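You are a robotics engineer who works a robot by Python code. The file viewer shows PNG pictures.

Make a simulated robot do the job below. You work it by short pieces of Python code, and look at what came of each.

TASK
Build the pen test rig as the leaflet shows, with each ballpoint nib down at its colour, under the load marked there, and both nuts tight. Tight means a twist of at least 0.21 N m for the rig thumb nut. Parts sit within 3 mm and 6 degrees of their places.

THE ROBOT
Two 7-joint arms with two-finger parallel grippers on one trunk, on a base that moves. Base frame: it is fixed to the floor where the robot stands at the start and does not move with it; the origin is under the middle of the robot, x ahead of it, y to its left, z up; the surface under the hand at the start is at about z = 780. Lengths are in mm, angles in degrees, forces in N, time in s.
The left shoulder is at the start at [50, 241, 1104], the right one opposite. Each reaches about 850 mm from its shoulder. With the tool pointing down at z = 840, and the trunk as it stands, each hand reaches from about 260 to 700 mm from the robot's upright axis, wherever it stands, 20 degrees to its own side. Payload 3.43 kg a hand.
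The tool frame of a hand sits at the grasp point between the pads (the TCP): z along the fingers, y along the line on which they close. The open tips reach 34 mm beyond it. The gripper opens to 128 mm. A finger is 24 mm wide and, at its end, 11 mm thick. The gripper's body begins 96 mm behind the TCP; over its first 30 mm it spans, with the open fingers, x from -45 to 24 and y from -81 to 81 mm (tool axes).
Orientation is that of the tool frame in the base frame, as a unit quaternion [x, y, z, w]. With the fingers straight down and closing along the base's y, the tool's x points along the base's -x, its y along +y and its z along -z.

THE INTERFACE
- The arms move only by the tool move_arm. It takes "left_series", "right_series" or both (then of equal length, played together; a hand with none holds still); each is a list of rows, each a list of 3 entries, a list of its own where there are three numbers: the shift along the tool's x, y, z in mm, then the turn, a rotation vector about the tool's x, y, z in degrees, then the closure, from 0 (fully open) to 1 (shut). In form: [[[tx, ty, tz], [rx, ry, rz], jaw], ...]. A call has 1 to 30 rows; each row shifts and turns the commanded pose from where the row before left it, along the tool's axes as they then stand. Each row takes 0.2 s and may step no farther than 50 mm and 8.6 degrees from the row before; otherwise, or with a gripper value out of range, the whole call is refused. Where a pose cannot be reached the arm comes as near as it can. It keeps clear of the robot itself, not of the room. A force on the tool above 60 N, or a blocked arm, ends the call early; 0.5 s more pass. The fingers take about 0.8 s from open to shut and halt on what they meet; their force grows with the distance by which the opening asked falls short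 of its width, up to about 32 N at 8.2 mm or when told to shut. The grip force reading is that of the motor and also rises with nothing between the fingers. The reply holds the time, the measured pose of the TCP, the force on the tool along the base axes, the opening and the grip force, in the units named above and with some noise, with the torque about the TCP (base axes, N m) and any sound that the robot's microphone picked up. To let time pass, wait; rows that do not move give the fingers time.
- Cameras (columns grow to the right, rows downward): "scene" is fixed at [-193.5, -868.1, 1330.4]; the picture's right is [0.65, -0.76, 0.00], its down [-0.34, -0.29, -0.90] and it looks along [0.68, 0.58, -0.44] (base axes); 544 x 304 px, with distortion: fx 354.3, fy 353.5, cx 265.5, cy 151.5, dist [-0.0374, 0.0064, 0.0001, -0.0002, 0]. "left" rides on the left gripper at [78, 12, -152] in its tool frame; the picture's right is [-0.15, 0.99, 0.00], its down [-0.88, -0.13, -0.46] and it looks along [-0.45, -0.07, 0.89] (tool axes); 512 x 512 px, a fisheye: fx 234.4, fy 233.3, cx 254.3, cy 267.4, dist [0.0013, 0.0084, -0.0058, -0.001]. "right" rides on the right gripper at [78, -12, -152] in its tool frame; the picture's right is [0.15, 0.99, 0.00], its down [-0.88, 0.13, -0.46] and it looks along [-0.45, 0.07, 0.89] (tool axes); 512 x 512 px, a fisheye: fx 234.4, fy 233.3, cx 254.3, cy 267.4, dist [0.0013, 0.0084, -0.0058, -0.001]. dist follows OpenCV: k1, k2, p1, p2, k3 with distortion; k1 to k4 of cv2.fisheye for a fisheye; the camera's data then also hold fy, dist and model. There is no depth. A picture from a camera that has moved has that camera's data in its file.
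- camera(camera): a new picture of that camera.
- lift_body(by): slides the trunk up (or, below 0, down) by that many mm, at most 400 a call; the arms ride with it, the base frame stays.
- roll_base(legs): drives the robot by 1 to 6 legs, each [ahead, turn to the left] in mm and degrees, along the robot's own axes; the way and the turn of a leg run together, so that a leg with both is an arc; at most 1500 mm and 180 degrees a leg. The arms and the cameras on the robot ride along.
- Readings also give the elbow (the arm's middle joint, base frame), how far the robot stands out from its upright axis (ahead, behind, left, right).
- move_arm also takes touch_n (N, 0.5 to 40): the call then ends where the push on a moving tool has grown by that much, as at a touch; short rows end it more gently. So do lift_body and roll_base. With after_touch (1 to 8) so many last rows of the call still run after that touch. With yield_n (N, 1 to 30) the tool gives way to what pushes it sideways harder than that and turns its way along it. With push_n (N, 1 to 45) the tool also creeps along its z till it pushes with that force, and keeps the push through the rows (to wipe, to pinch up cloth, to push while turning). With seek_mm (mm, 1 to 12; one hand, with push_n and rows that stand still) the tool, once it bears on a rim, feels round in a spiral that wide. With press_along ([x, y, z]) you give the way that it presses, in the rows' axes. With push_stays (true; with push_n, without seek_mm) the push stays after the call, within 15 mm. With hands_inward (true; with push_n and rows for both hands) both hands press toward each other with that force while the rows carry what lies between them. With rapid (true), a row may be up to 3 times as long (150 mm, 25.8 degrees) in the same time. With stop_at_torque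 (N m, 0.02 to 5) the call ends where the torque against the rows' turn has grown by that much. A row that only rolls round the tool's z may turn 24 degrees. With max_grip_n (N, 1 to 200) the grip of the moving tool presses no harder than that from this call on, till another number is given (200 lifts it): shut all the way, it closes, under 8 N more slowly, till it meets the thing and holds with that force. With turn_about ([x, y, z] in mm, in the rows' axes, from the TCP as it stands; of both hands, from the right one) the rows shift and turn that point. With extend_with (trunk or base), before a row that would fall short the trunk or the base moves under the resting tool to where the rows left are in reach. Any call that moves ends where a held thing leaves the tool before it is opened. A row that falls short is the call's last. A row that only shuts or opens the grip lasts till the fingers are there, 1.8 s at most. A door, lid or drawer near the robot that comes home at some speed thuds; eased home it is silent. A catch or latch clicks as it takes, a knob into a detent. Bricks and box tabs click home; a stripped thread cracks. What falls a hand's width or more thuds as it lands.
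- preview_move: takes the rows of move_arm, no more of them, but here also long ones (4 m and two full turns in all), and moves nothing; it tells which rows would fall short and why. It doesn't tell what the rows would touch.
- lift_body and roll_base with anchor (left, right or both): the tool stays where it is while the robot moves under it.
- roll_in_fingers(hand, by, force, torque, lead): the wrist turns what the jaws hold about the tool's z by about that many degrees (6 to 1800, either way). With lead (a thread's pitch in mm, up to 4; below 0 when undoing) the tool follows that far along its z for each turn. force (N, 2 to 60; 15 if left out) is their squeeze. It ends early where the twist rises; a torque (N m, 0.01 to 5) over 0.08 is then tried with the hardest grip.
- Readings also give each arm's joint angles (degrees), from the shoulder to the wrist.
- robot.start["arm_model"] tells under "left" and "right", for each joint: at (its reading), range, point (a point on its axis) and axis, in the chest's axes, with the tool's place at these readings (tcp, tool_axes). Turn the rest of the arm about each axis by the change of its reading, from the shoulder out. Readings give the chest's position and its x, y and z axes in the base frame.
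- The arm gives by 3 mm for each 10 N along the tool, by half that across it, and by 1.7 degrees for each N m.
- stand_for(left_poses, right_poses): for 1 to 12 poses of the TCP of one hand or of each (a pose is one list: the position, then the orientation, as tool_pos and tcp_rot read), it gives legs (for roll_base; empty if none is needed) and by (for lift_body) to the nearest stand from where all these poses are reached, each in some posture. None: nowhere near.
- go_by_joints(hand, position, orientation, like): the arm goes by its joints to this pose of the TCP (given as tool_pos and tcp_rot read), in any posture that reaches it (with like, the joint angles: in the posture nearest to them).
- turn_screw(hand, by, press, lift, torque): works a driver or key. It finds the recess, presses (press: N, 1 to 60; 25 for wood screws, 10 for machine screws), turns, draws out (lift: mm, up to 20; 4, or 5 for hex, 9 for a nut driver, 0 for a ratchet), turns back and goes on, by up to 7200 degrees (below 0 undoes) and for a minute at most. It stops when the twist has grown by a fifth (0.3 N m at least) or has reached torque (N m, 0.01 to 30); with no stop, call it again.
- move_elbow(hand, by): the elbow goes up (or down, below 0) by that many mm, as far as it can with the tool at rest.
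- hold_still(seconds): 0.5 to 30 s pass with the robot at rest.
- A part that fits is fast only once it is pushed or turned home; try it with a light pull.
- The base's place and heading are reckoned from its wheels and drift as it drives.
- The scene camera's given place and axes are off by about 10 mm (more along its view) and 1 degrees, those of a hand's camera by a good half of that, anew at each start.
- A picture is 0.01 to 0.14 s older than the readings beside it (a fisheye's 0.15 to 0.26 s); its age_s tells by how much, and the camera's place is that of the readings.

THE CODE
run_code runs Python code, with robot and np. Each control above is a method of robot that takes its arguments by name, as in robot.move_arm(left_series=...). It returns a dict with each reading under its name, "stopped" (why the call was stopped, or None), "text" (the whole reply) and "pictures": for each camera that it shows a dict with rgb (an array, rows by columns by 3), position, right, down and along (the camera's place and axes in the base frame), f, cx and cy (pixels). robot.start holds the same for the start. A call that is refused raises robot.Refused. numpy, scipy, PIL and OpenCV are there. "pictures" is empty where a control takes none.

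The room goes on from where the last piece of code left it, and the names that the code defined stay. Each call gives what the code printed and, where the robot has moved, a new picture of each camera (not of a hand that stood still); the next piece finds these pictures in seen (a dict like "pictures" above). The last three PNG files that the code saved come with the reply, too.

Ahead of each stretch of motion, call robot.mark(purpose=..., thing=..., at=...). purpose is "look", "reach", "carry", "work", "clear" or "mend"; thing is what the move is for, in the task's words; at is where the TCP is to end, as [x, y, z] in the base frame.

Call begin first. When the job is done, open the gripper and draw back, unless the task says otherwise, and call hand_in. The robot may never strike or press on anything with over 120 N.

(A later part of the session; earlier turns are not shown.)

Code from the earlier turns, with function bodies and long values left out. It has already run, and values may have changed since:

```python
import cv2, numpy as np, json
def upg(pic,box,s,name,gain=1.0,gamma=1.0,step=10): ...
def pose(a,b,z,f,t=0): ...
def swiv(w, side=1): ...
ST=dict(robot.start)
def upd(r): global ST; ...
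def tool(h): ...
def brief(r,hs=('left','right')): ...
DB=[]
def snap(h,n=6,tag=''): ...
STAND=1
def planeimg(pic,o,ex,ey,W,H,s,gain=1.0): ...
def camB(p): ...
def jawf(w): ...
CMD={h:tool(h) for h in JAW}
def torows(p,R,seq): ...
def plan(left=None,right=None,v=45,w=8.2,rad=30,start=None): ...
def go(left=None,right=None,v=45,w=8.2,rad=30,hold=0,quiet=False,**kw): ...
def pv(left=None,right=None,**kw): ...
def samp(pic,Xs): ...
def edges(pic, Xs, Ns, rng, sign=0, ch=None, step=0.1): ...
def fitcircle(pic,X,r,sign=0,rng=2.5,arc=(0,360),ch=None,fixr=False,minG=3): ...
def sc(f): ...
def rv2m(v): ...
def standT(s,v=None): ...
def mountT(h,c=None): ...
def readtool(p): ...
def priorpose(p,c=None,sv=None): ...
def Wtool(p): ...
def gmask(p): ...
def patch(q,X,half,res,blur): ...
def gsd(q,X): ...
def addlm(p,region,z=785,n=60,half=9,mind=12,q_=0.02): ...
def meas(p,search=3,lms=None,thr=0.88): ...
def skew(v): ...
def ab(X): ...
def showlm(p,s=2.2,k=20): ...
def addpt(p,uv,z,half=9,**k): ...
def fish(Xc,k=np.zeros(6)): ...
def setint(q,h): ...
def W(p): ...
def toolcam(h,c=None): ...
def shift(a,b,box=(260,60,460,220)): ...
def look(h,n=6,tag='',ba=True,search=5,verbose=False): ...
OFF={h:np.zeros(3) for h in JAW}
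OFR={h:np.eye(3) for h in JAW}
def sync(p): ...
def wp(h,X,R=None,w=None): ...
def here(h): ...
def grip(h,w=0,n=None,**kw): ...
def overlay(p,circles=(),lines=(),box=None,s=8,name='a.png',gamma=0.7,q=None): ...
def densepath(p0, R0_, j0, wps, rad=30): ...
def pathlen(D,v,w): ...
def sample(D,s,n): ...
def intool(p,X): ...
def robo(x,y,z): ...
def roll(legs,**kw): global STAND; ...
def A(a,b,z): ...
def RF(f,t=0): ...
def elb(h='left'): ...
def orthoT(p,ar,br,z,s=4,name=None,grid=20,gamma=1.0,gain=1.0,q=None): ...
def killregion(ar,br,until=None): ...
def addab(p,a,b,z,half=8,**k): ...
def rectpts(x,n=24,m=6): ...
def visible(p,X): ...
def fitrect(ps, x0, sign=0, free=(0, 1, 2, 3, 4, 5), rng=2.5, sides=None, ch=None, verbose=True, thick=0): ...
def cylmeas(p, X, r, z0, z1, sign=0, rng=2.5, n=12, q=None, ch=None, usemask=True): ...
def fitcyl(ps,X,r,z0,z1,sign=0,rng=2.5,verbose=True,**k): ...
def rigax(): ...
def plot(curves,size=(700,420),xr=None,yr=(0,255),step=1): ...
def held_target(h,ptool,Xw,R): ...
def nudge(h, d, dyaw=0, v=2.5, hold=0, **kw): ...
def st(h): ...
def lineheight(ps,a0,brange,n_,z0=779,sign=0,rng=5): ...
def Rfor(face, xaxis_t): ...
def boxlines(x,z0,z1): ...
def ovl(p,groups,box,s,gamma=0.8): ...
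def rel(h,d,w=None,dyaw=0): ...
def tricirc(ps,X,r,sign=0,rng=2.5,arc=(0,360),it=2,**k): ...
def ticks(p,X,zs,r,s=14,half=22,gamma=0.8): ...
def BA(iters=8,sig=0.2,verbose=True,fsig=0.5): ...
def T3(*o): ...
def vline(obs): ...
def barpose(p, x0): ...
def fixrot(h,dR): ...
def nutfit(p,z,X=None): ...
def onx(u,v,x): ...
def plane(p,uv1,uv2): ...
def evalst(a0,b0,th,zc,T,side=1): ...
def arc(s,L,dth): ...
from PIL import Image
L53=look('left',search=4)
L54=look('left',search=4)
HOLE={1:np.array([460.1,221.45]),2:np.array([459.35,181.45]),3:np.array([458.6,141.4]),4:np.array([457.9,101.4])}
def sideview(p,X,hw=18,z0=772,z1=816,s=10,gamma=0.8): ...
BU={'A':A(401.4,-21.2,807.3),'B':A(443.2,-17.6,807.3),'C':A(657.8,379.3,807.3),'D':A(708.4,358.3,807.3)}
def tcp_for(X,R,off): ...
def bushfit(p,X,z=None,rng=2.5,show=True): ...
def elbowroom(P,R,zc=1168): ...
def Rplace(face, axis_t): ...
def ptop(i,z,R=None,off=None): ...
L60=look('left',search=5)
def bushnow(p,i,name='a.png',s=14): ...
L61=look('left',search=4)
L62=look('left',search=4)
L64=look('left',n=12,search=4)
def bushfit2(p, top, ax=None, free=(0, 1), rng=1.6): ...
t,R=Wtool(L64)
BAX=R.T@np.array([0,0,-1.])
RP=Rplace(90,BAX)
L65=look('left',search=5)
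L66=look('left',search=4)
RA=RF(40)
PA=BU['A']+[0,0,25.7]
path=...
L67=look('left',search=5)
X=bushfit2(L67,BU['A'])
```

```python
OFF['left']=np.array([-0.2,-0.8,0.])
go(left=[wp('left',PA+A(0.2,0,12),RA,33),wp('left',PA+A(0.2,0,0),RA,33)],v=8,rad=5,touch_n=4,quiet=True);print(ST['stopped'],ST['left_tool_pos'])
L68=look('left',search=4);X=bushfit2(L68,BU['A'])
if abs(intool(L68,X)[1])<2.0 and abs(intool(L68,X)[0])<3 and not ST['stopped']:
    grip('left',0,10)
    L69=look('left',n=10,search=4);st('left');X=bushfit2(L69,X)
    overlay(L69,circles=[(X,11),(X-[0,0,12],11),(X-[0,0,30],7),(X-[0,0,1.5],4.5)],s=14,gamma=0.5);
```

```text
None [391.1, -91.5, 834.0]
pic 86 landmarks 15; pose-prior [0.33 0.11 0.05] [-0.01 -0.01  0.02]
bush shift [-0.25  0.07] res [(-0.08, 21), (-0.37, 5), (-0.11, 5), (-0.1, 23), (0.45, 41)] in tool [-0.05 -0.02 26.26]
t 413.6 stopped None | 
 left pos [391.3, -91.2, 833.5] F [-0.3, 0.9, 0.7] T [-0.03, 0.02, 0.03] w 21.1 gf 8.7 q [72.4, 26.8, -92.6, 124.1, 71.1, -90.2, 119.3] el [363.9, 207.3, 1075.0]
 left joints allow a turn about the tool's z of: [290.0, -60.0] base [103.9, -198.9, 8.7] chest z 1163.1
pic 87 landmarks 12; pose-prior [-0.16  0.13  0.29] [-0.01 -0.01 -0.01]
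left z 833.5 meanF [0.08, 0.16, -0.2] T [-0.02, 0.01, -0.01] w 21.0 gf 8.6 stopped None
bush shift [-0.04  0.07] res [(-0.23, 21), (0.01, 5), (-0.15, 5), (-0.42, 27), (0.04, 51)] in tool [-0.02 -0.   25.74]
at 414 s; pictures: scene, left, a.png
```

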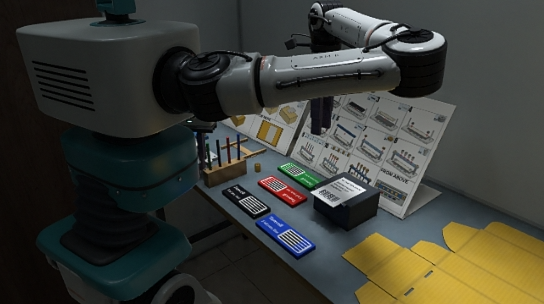

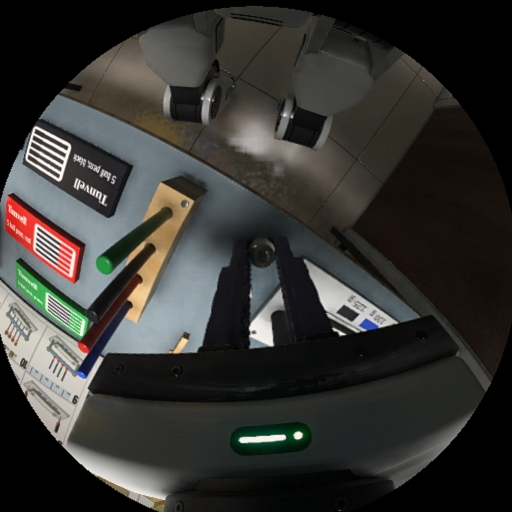

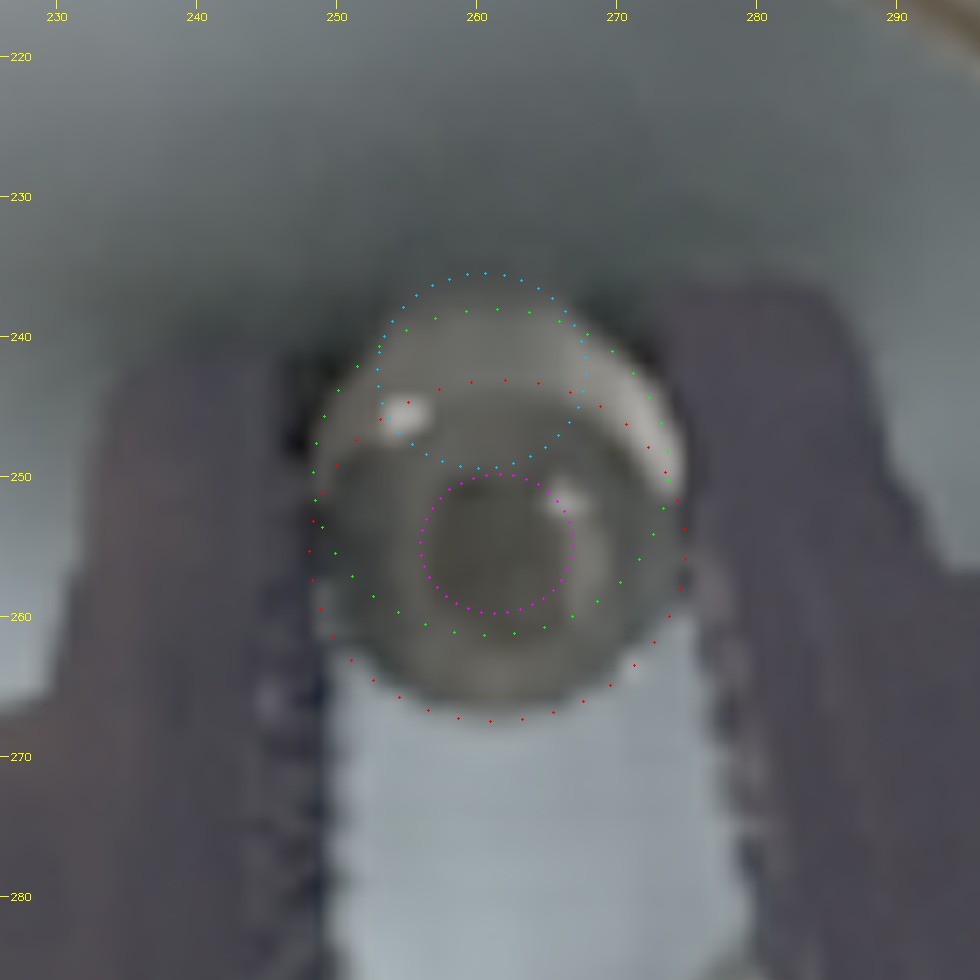

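```python
t,R=Wtool(L69);BT=intool(L69,X);BAX=R.T@np.array([0,0,-1.]);RP=Rplace(65,BAX)
OFF['left']=np.array([0,-2.2,0.]);OFR['left']=np.eye(3)
path=[wp('left',A(403,-18,935),RF(42)),wp('left',A(440,85,957),RF(55)),wp('left',ptop(3,927),RP),wp('left',ptop(3,903.5),RP)]
robot.mark(purpose='carry',thing='guide bush',at=list(wp('left',ptop(3,882.4))[0]))
go(left=path,v=28,rad=20);elb()
L70=look('left',search=5);sync(L70);b=bushnow(L70,3)
```

```text
left err [-1.34 -2.41 -1.44] [-0.17 -0.33 -0.36] rows 12
t 416.9 stopped None | 
 left pos [474.6, 58.9, 927.8] F [-0.4, -0.8, 0.0] T [0.01, -0.01, -0.01] w 21.0 gf 7.9 q [80.7, 49.3, -79.0, 115.8, 86.3, -96.1, 112.0] el [295.4, 296.0, 1132.2]
 left joints allow a turn about the tool's z of: [280.0, -60.0] base [103.9, -198.9, 8.7] chest z 1164.6
elbow ab [ 241.  344. 1132.]
pic 88 landmarks 19; pose-prior [-0.01 -0.01  0.12] [0.04 0.05 0.  ]
sync left tool ab [457.57 141.08 928.31] off [-1.11 -2.31 -0.93] [ 0.01 -0.29 -0.31]
bottom [457.8  141.15 872.57] minus hole [-0.8  -0.25] lean [0.28 0.05]
at 417 s; pictures: scene, left, a.png
```

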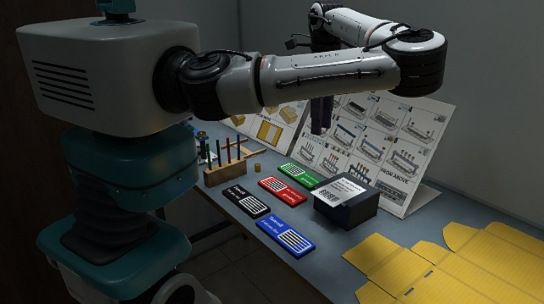

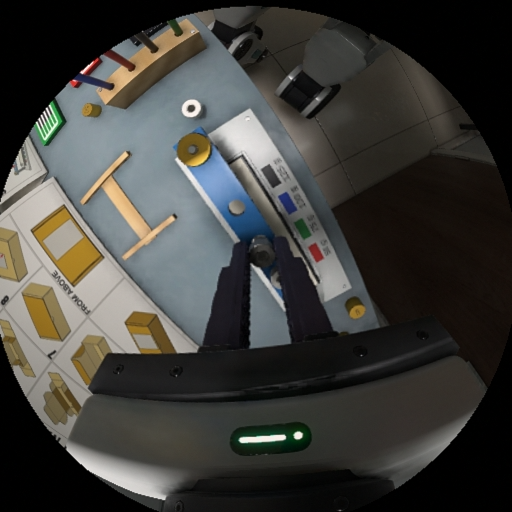

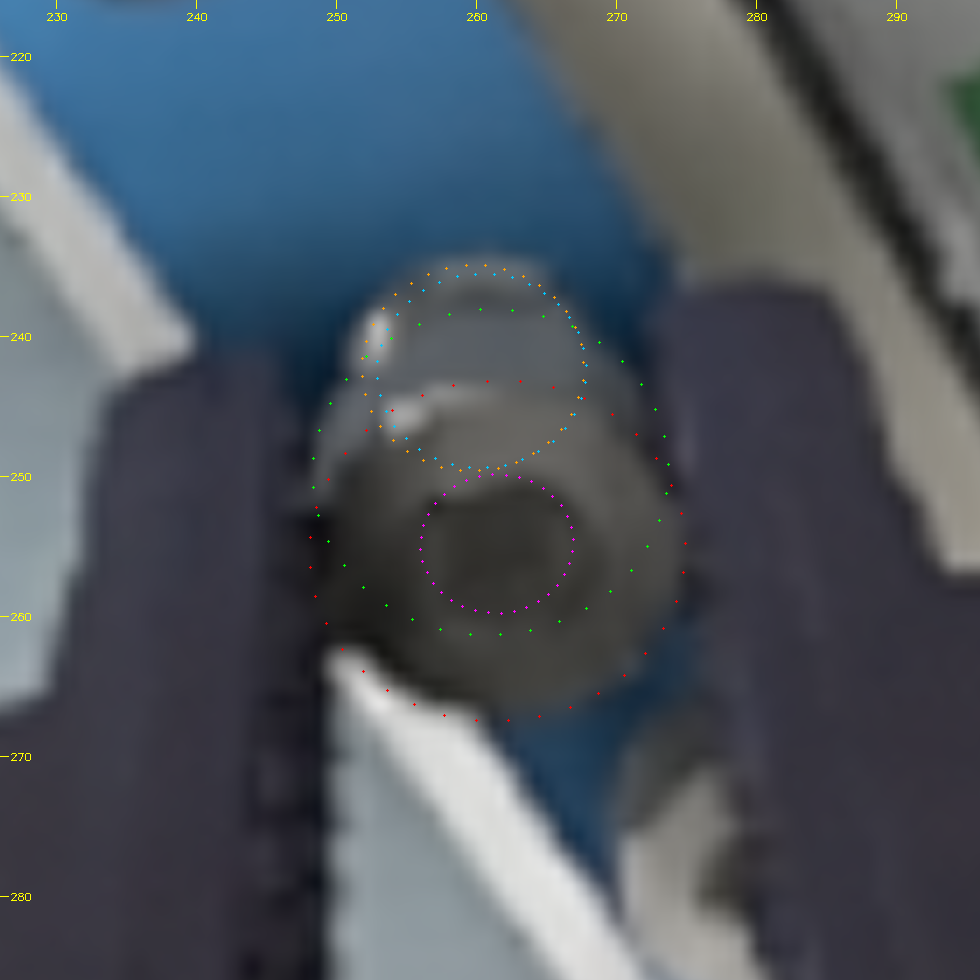

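```python
go(left=[rel('left',(0.5,0,-1.0)),rel('left',(0.4,-0.1,-20.4))],v=2.2,rad=1,touch_n=4,quiet=True);print(ST['stopped'])
L71=look('left',search=4);st('left');bushnow(L71,3);
```

```text
stopped in row 5 (left hand): the force on the tool changed by as much as was asked; the commanded pose now lies on the row's line, as far along as the tool got
pic 89 landmarks 20; pose-prior [-0.3  -0.22  0.16] [ 0.05  0.05 -0.02]
left z 924.5 meanF [-0.2, -0.09, 0.11] T [0.0, -0.03, -0.03] w 21.0 gf 7.8 stopped None
bottom [458.5  141.64 868.72] minus hole [-0.1   0.24] lean [0.22 0.11]
at 419 s; pictures: scene, left, a.png
```

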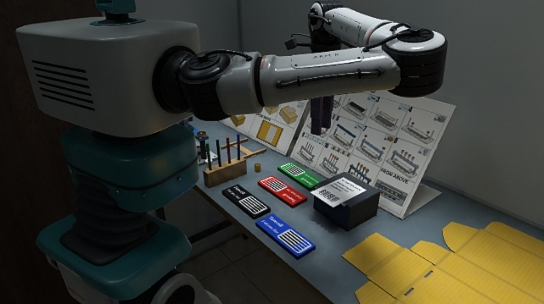

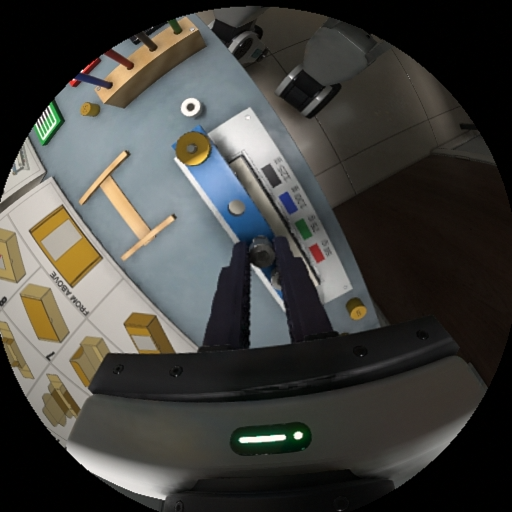

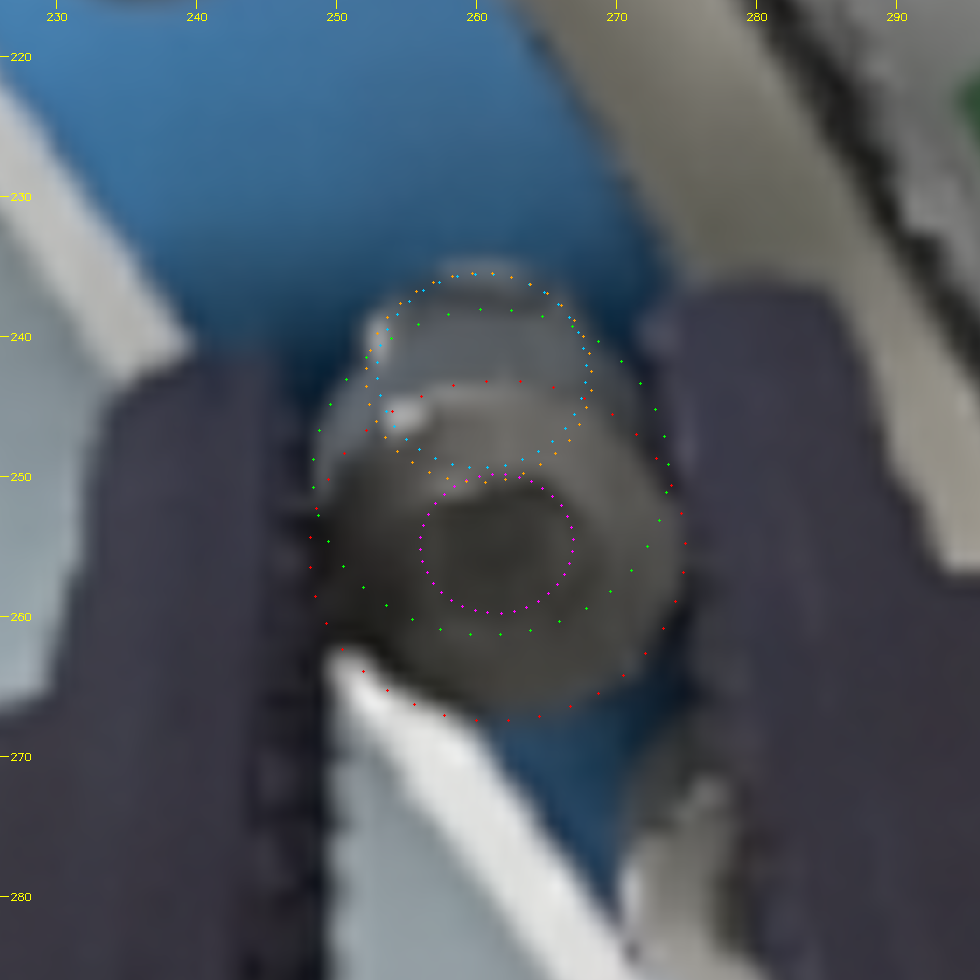

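```python
go(left=[rel('left',(-0.1,-0.3,-0.5)),rel('left',(-0.1,-0.3,-16.0))],v=2.0,rad=1,touch_n=5,quiet=True);print(ST['stopped'])
L72=look('left',search=4);st('left');bushnow(L72,3);
```

```text
stopped in row 3 (left hand): the force on the tool changed by as much as was asked; the commanded pose now lies on the row's line, as far along as the tool got
pic 90 landmarks 19; pose-prior [-0.3  -0.17  0.18] [ 0.03  0.05 -0.02]
left z 924.2 meanF [0.03, 0.45, -0.53] T [0.01, -0.01, 0.02] w 21.0 gf 8.3 stopped None
bottom [458.56 141.3  868.48] minus hole [-0.04 -0.1 ] lean [0.22 0.09]
at 421 s; pictures: scene, a.png
```

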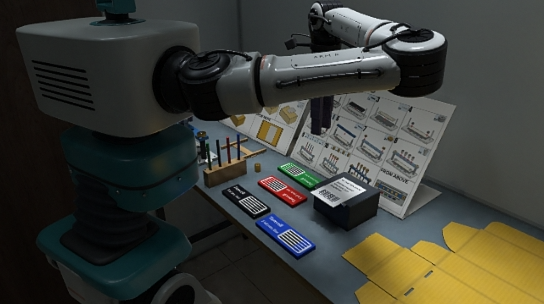

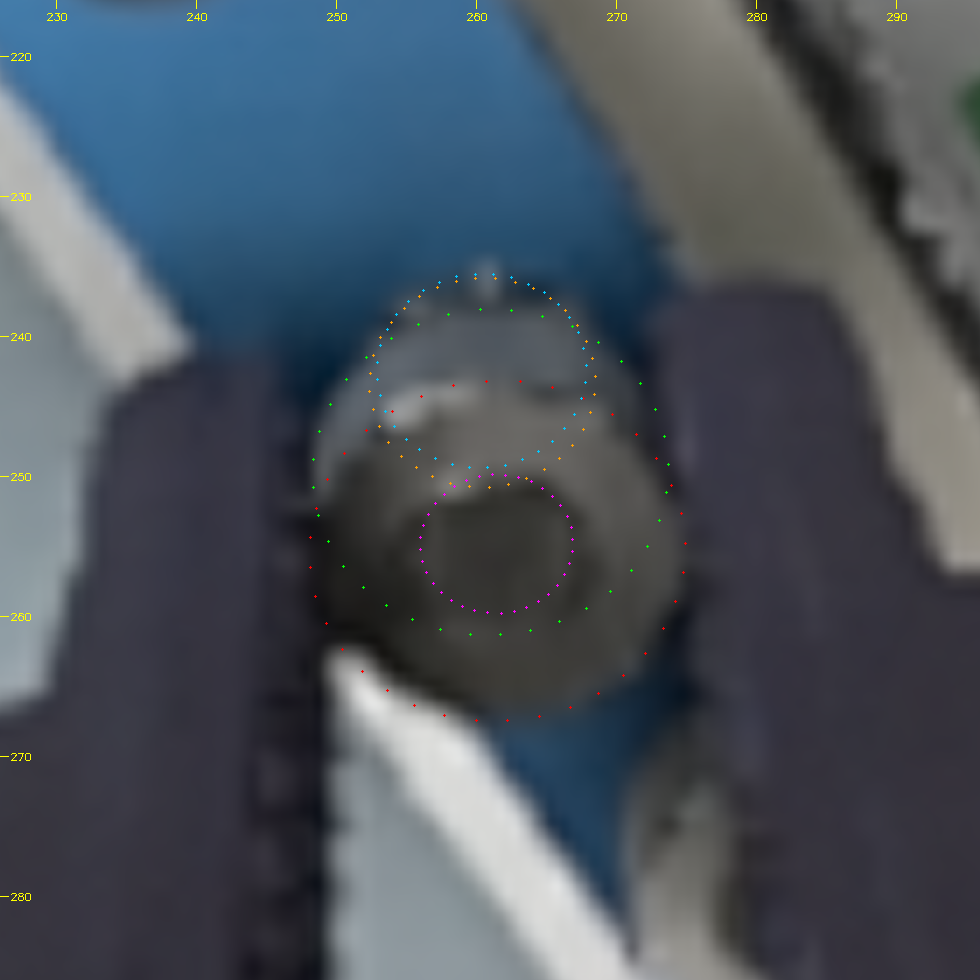

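```python
for i in (3,4):
    print(i,[np.r_[ab(f['X'])[:2]-HOLE[i],2*f['r']].round(2).tolist() for f in [fitcircle(W(p),A(*HOLE[i],870.4),7.5,0,1.3) for p in ((L60,L61,L62,L65,L66) if i==3 else (L60,L62,L65,L66,L70,L71,L72))]])
box=(235,222,305,300)
ims=[upg(p,box,7,None,gamma=0.55) for p in (L69,L70,L72)]
Image.fromarray(np.hstack(ims)).save('a.png')
overlay(L70,circles=[(A(*HOLE[2],882.4),11),(A(*HOLE[2],870.4),11),(A(*HOLE[2],881),4.5)],s=12,name='b.png',gamma=0.55);
overlay(L66,circles=[(A(*HOLE[3],870.4),7.5),(A(*HOLE[4],870.4),7.5)],s=12,name='c.png',gamma=0.55);
```

```text
3 [[-0.28, 0.04, 15.48], [-0.35, 0.11, 15.51], [-0.18, 0.16, 15.4], [0.01, 0.2, 15.11], [-0.18, 0.17, 15.22]]
4 [[-0.14, -0.05, 15.07], [0.05, -0.01, 15.02], [-0.16, 0.13, 15.39], [-0.08, 0.12, 15.36], [-0.26, -0.08, 15.25], [-0.13, -0.13, 15.22], [-0.11, -0.21, 15.16]]
at 421 s; pictures: a.png, b.png, c.png
```

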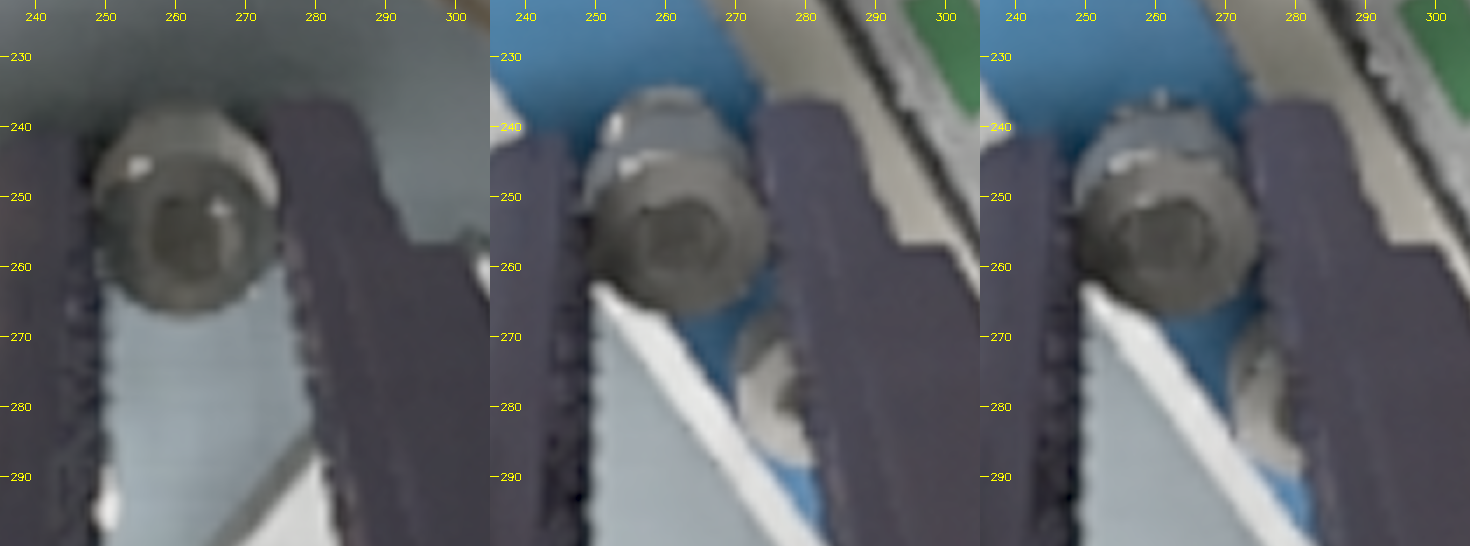

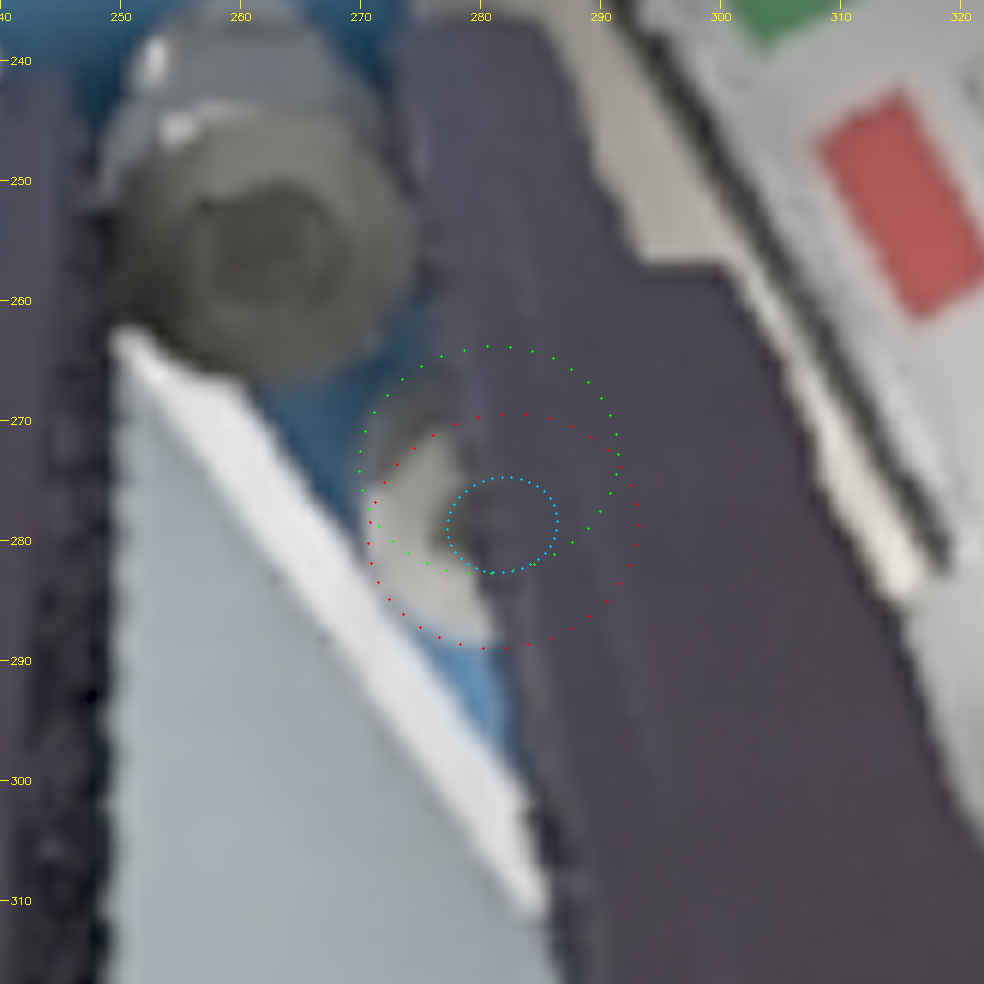

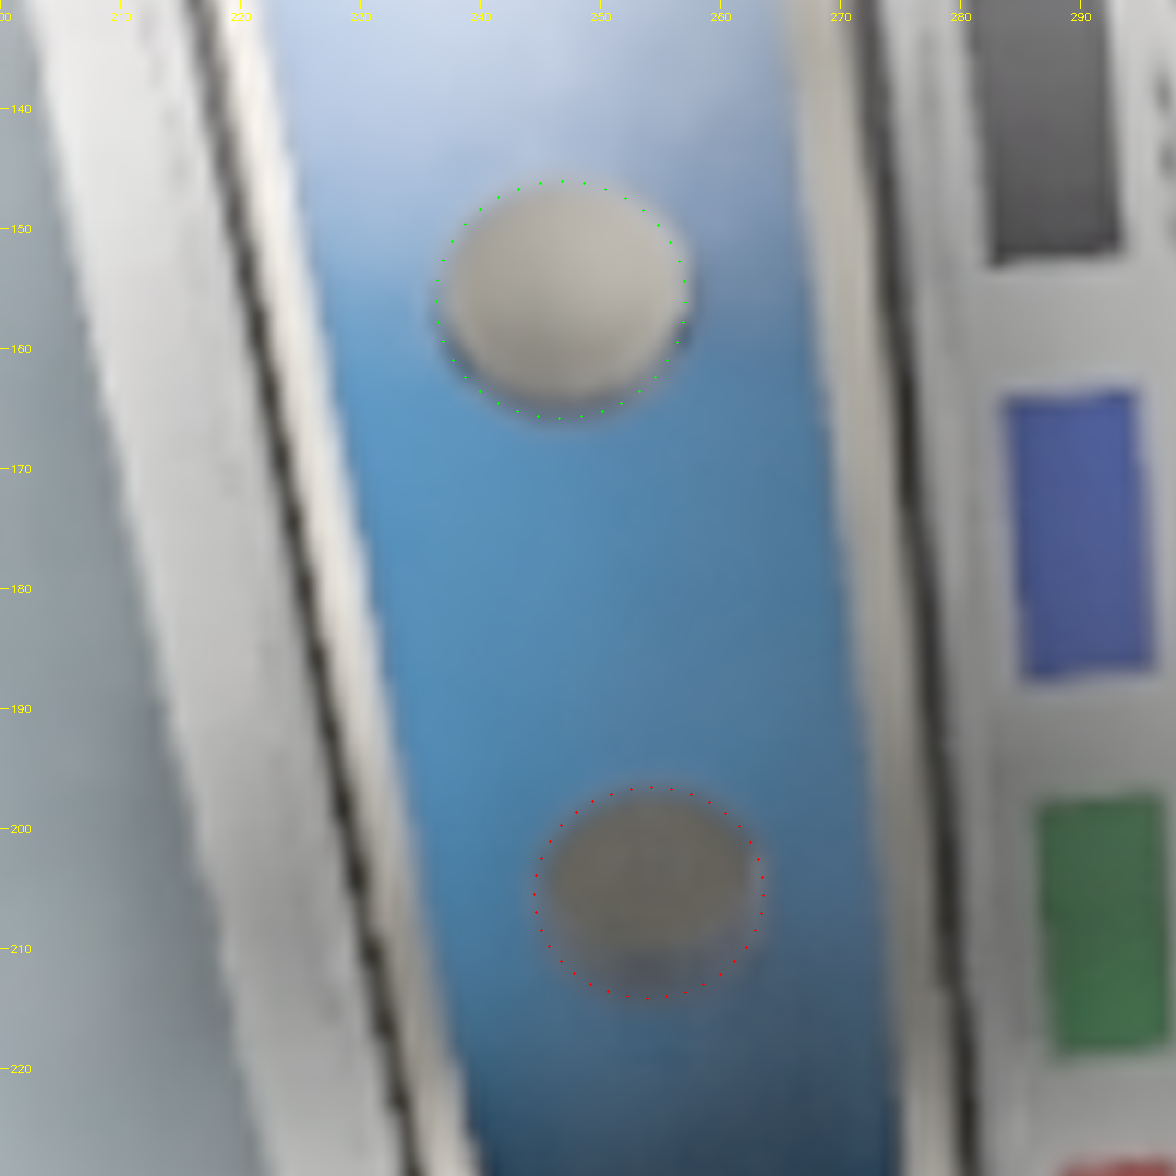

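```python
nudge('left',(0,0,-2.0),v=1.0,hold=3);st('left');print(ST['left_tool_pos'])
L73=look('left',search=4);st('left');bushnow(L73,3);
```

```text
left z 924.2 meanF [-0.22, 0.19, 2.46] T [0.02, 0.02, 0.02] w 21.0 gf 8.3 stopped None
[476.4, 58.7, 924.2]
pic 91 landmarks 19; pose-prior [-0.28 -0.12  0.11] [ 0.04  0.04 -0.02]
left z 924.2 meanF [-0.1, 0.09, 2.24] T [-0.01, 0.02, 0.02] w 21.0 gf 8.3 stopped None
bottom [458.58 141.39 868.35] minus hole [-0.02 -0.01] lean [0.25 0.13]
at 423 s; pictures: scene, a.png
```

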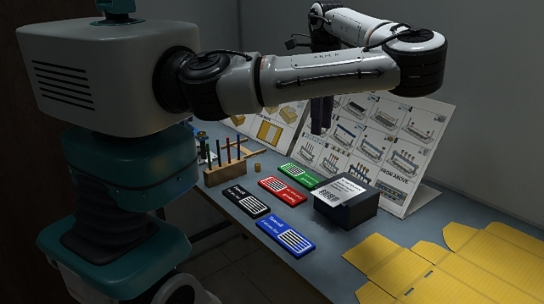

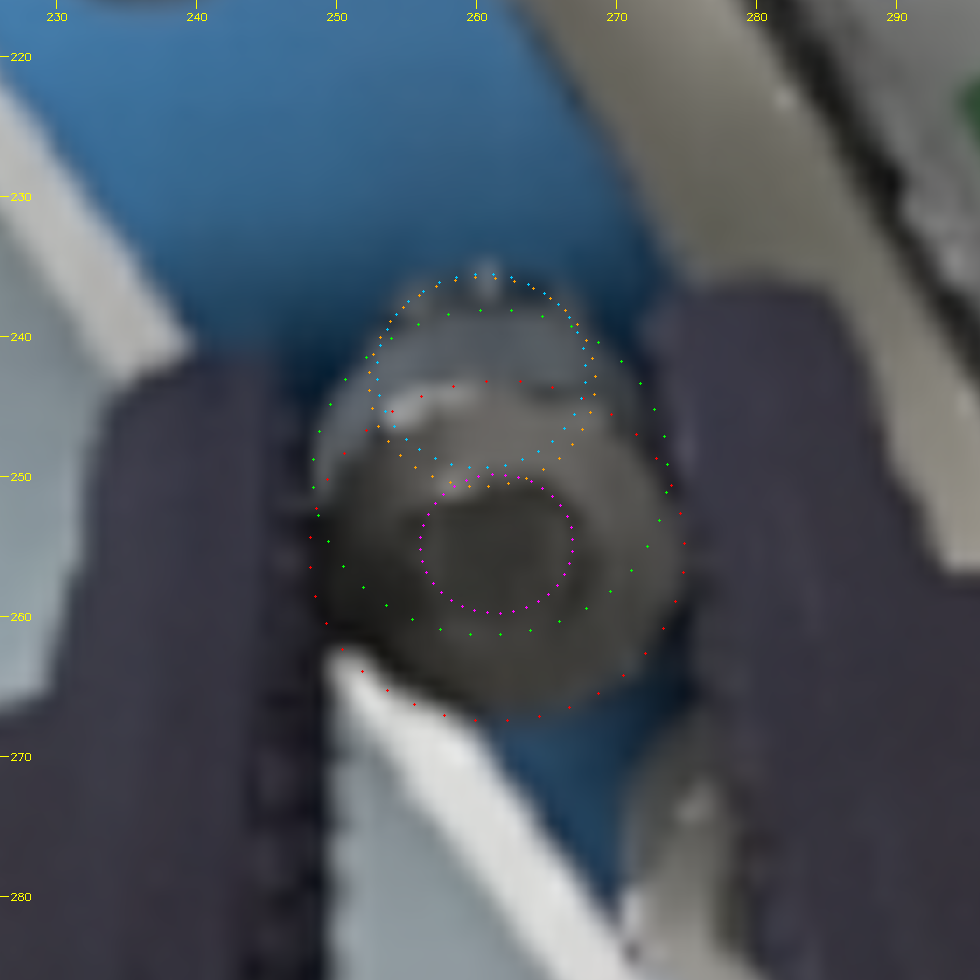

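```python
def avgFT(h='left',n=40):
    F=[];T=[];P=[]
    for i in range(n):
        r=robot.camera(camera='scene')
        F.append(r[h+'_wrist_force']);T.append(r[h+'_wrist_torque']);P.append(r[h+'_tool_pos'])
    F,T,P=map(np.array,(F,T,P));print('F',F.mean(0).round(2),F.std(0).round(2),'T',T.mean(0).round(4),T.std(0).round(3),'P',P.mean(0).round(2),P.std(0).round(2),'t',r['time']);return F.mean(0),T.mean(0)
r=robot.camera(camera='scene');print([k for k in r if k!='text'])
if 'left_wrist_torque' in r: F_,T_=avgFT()
```

```text
['stopped', 'taken', 'pictures']
at 423 s; pictures: none, as the robot has not moved
```

```python
def avgFT(h='left',n=20):
    F=[];T=[];P=[]
    for i in range(n):
        r=upd(robot.hold_still(seconds=0.5))
        F.append(r[h+'_mean force']);T.append(r[h+'_wrist_torque']);P.append(r[h+'_tool_pos'])
    F,T,P=map(np.array,(F,T,P));print('F',F.mean(0).round(2),F.std(0).round(2),'T',T.mean(0).round(4),T.std(0).round(3),'P',P.mean(0).round(2),P.std(0).round(2),'t',r['time']);return F.mean(0),T.mean(0)
F_,T_=avgFT()
# contact 55 mm below the TCP: T = r x F
rz=-0.055;rx=(rz*F_[0]-T_[1])/F_[2];ry=(T_[0]+rz*F_[1])/F_[2];print('contact (a,b) from the axis',(ab(np.array([rx,ry,0]))*1000).round(1))
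```

```text
F [-0.01 -0.06  2.5 ] [0.22 0.17 0.25] T [ 0.0235 -0.0005  0.0015] [0.019 0.014 0.02 ] P [476.38  58.64 924.2 ] [0.04 0.05 0.  ] t 433.2
contact (a,b) from the axis [-1.4 10.7  0. ]
at 433 s; pictures: scene
```

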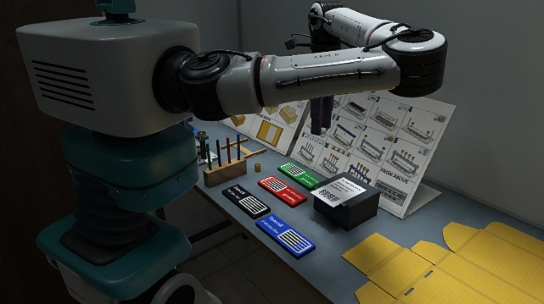

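```python
go(left=[rel('left',(0.05,-0.6,1.6)),rel('left',(0.05,-0.6,-13.8))],v=1.8,rad=0.5,touch_n=6,quiet=True);print(ST['stopped'])
L74=look('left',search=4);st('left');bushnow(L74,3);
```

```text
stopped in row 7 (left hand): the force on the tool changed by as much as was asked; the commanded pose now lies on the row's line, as far along as the tool got
pic 92 landmarks 20; pose-prior [-0.26 -0.16  0.58] [0.04 0.03 0.02]
left z 920.5 meanF [-1.28, -0.37, -0.03] T [-0.02, 0.07, 0.03] w 21.4 gf 8.4 stopped None
bottom [458.3  140.29 865.52] minus hole [-0.3  -1.11] lean [0.17 0.02]
at 436 s; pictures: scene, a.png
```

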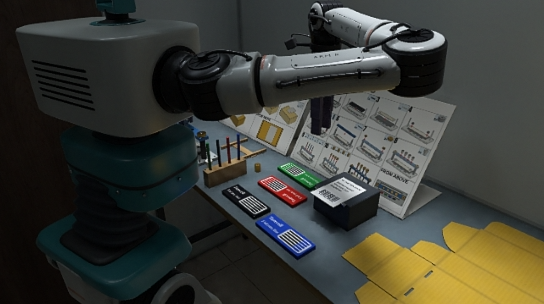

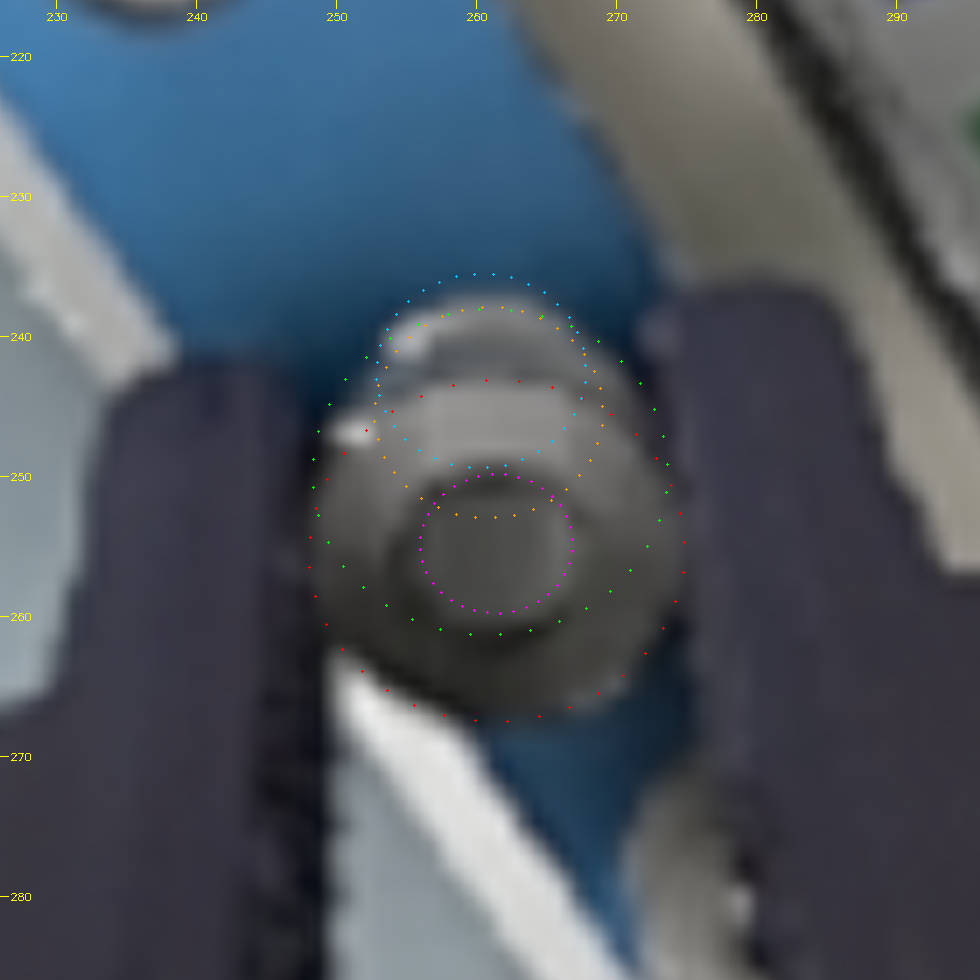

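```python
box=(243,228,281,272)
L74b=snap('left',30);L74b['pose']=L74['pose'];DB.pop()
def cs(p,lo,hi):
    q=dict(p);q['rgb']=np.clip((p['rgb']-lo)/(hi-lo)*255,0,255);return q
Image.fromarray(np.hstack([upg(cs(p,5,130),box,13,None,gamma=0.7) for p in (L70,L73,L74b)])).save('a.png')
np.set_printoptions(linewidth=220)
for p in (L69,L70,L71,L73,L74b): print(p['id'],p['rgb'][232:270,260:263].mean((1,2)).round().astype(int))
```

```text
87 [ 27  26  26  23  24  28  33  40  43  44  45  47  39  35  33  32  32  30  25  19  21  21  21  21  20  20  21  22  22  24  28  36  41  40  39  58  84 104]
88 [49 46 50 70 64 48 48 59 61 61 61 63 75 71 66 65 66 67 56 39 26 26 25 24 23 24 26 26 29 36 36 34 32 30 29 39 57 89]
89 [55 52 52 70 62 44 45 57 60 61 62 67 86 79 70 69 70 68 56 40 25 26 27 26 24 25 27 28 30 37 37 35 34 34 33 34 52 82]
91 [50 47 47 56 55 46 39 52 54 55 57 62 72 72 70 70 70 70 57 39 25 26 27 27 26 26 26 27 29 35 35 33 31 30 29 30 49 79]
93 [ 53  51  49  46  43  58  91  88  71  63  65  77 107 114 112 112 112  68  36  30  45  45  44  43  43  43  42  42  36  20  14  17  21  20  20  18  26  42]
at 436 s; pictures: a.png
```

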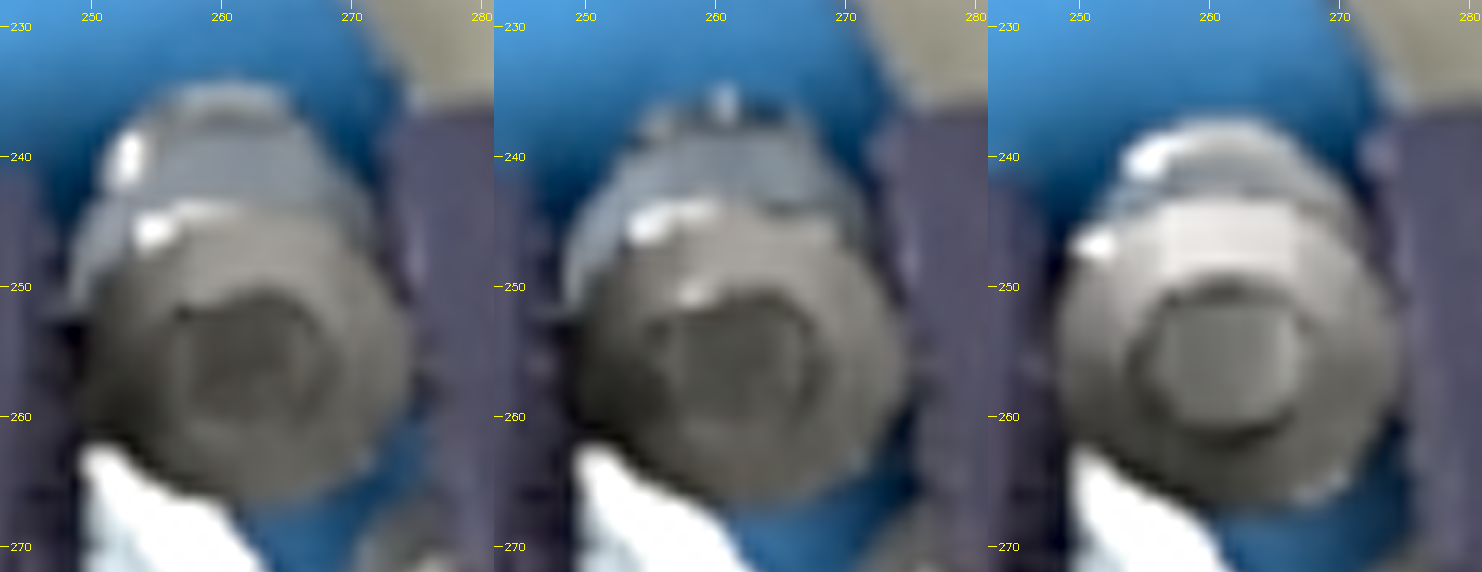

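```python
robot.mark(purpose='mend',thing='guide bush',at=list(rel('left',(0,0,-12))[0]))
go(left=[rel('left',(-1.1,-1.3,0.4)),rel('left',(-1.1,-1.3,-4.5))],v=1.0,rad=0.3,touch_n=3,quiet=True);print(ST['stopped'],ST['left_tool_pos'])
L75=look('left',n=16,search=4);st('left');bushnow(L75,3,name=None)
Image.fromarray(np.hstack([upg(cs(p,5,130),box,13,None,gamma=0.7) for p in (L73,L74b,L75)])).save('a.png')
print(L75['rgb'][232:270,260:263].mean((1,2)).round().astype(int))
```

```text
stopped in row 6 (left hand): the force on the tool changed by as much as was asked; the commanded pose now lies on the row's line, as far along as the tool got [474.6, 59.5, 921.4]
pic 93 landmarks 20; pose-prior [-0.41 -0.47 -0.05] [0.03 0.06 0.01]
left z 921.4 meanF [0.06, 0.27, -0.28] T [0.0, 0.02, 0.0] w 21.4 gf 7.6 stopped None
bottom [457.18 140.37 865.28] minus hole [-1.42 -1.03] lean [0.23 0.05]
[ 53  50  46  43  40  41  53  85  82  76  75  77 108 115 114 113 113  70  37  32  47  46  45  45  45  45  44  44  38  22  14  18  21  20  20  21  32  44]
at 438 s; pictures: scene, a.png
```

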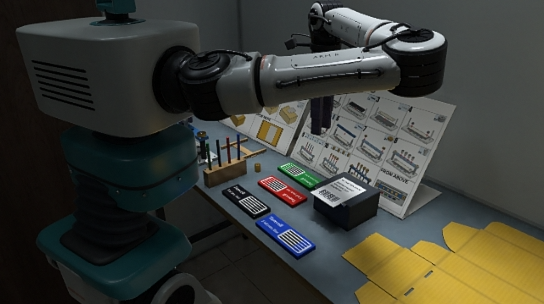

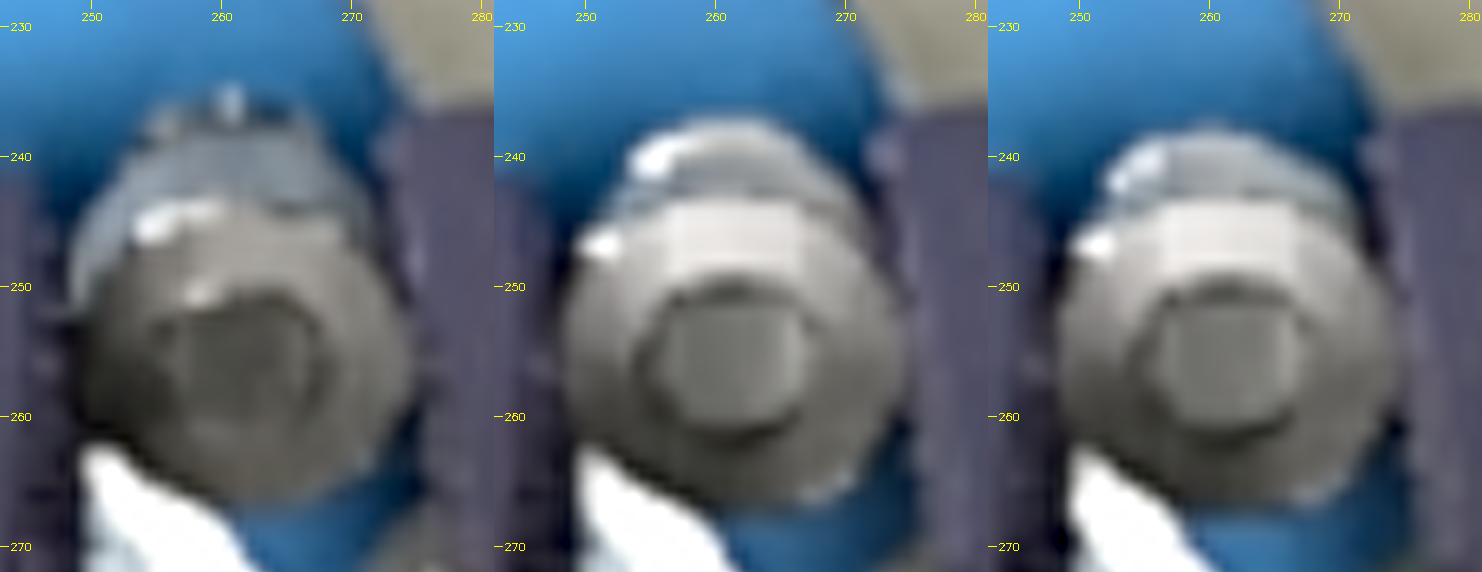

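```python
print(L68['rgb'][232:270,260:263].mean((1,2)).round().astype(int))
print(L69['rgb'][232:270,260:263].mean((1,2)).round().astype(int))
nudge('left',(0,0,-1.6),v=0.8,hold=2);st('left')
F_,T_=avgFT(n=20)
rz=-0.054;rx=(rz*F_[0]-T_[1])/F_[2];ry=(T_[0]+rz*F_[1])/F_[2];print('contact (a,b) from the axis',(ab(np.array([rx,ry,0]))*1000).round(1))
L76=look('left',n=16,search=4);bushnow(L76,3,name=None)
print(L76['rgb'][232:270,260:263].mean((1,2)).round().astype(int))
```

```text
[ 27  26  25  22  22  25  27  35  37  37  38  40  45  45  43  43  42  43  36  26  22  23  23  22  22  24  27  28  26  22  32  41  45  45  46  68  90 103]
[ 27  26  26  23  24  28  33  40  43  44  45  47  39  35  33  32  32  30  25  19  21  21  21  21  20  20  21  22  22  24  28  36  41  40  39  58  84 104]
left z 918.7 meanF [-0.02, -0.1, -0.51] T [0.03, -0.04, 0.0] w 21.4 gf 8.3 stopped None
F [-0.05  0.02 -0.04] [0.23 0.22 0.23] T [ 0.002  -0.002   0.0075] [0.018 0.021 0.015] P [473.85  58.79 918.8 ] [0.05 0.03 0.  ] t 449.1
contact (a,b) from the axis [-125.5  -49.9    0. ]
pic 94 landmarks 20; pose-prior [-0.23 -0.71  0.41] [0.01 0.06 0.  ]
bottom [457.29 139.21 863.65] minus hole [-1.31 -2.19] lean [0.29 0.06]
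[ 53  49  44  40  37  34  32  41  54  59  62  78 109 116 113 112 109  95 132 146  57  42  45  45  45  46  46  45  39  22  14  17  20  20  19  20  30  39]
at 450 s; pictures: scene
```

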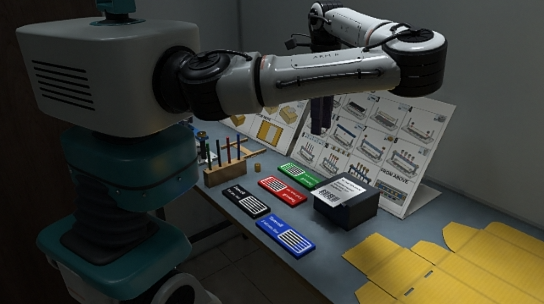

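```python
p,R=CMD['left'];Rs,ts=standT(STAND)
endt=np.array([-2.5,0,54.3]);end=p+R@endt
def about(tilt,dz):
    R2=R@rv2m([0,np.radians(tilt),0]);return (end+[0,0,dz]-R2@endt,R2,None)
ax_t=np.array([-np.sin(np.radians(5)),0,np.cos(np.radians(5))])
for sgn in (1,-1): print(sgn,ab(Rs@about(5*sgn,0)[1]@ax_t).round(3))
sgn=1 if about(5,0)[1][2]@ax_t<about(-5,0)[1][2]@ax_t else -1
path=[about(0,-2.5),about(5*sgn,-7),about(5*sgn,-10.8)]
go(left=path,v=1.6,w=1.2,rad=1,touch_n=5,quiet=True);print(ST['stopped'],ST['left_tool_pos'])
L77=look('left',n=10,search=4);st('left');t,R_=Wtool(L77);print(ab(t),ab(t+R_@endt),ab(t+R_@[0,0,24.4]))
overlay(L77,circles=[(A(*HOLE[3],882.4),11),(A(*HOLE[3],870.4),11),(A(*HOLE[3],881),4.5)],s=14,gamma=0.55);
```

```text
1 [ 0.004  0.001 -1.   ]
-1 [ 0.079  0.158 -0.984]
None [476.8, 61.9, 908.6]
pic 95 landmarks 17; pose-prior [0.28 0.14 0.12] [ 0.01 -0.03  0.03]
left z 908.4 meanF [0.1, -0.13, 0.25] T [0.0, 0.02, 0.02] w 21.4 gf 8.3 stopped None
[459.23482705 144.35258848 909.09223737] [458.1641816  142.24751378 854.78604639] [458.27346984 142.39607591 884.78981258]
at 452 s; pictures: scene, left, a.png
```

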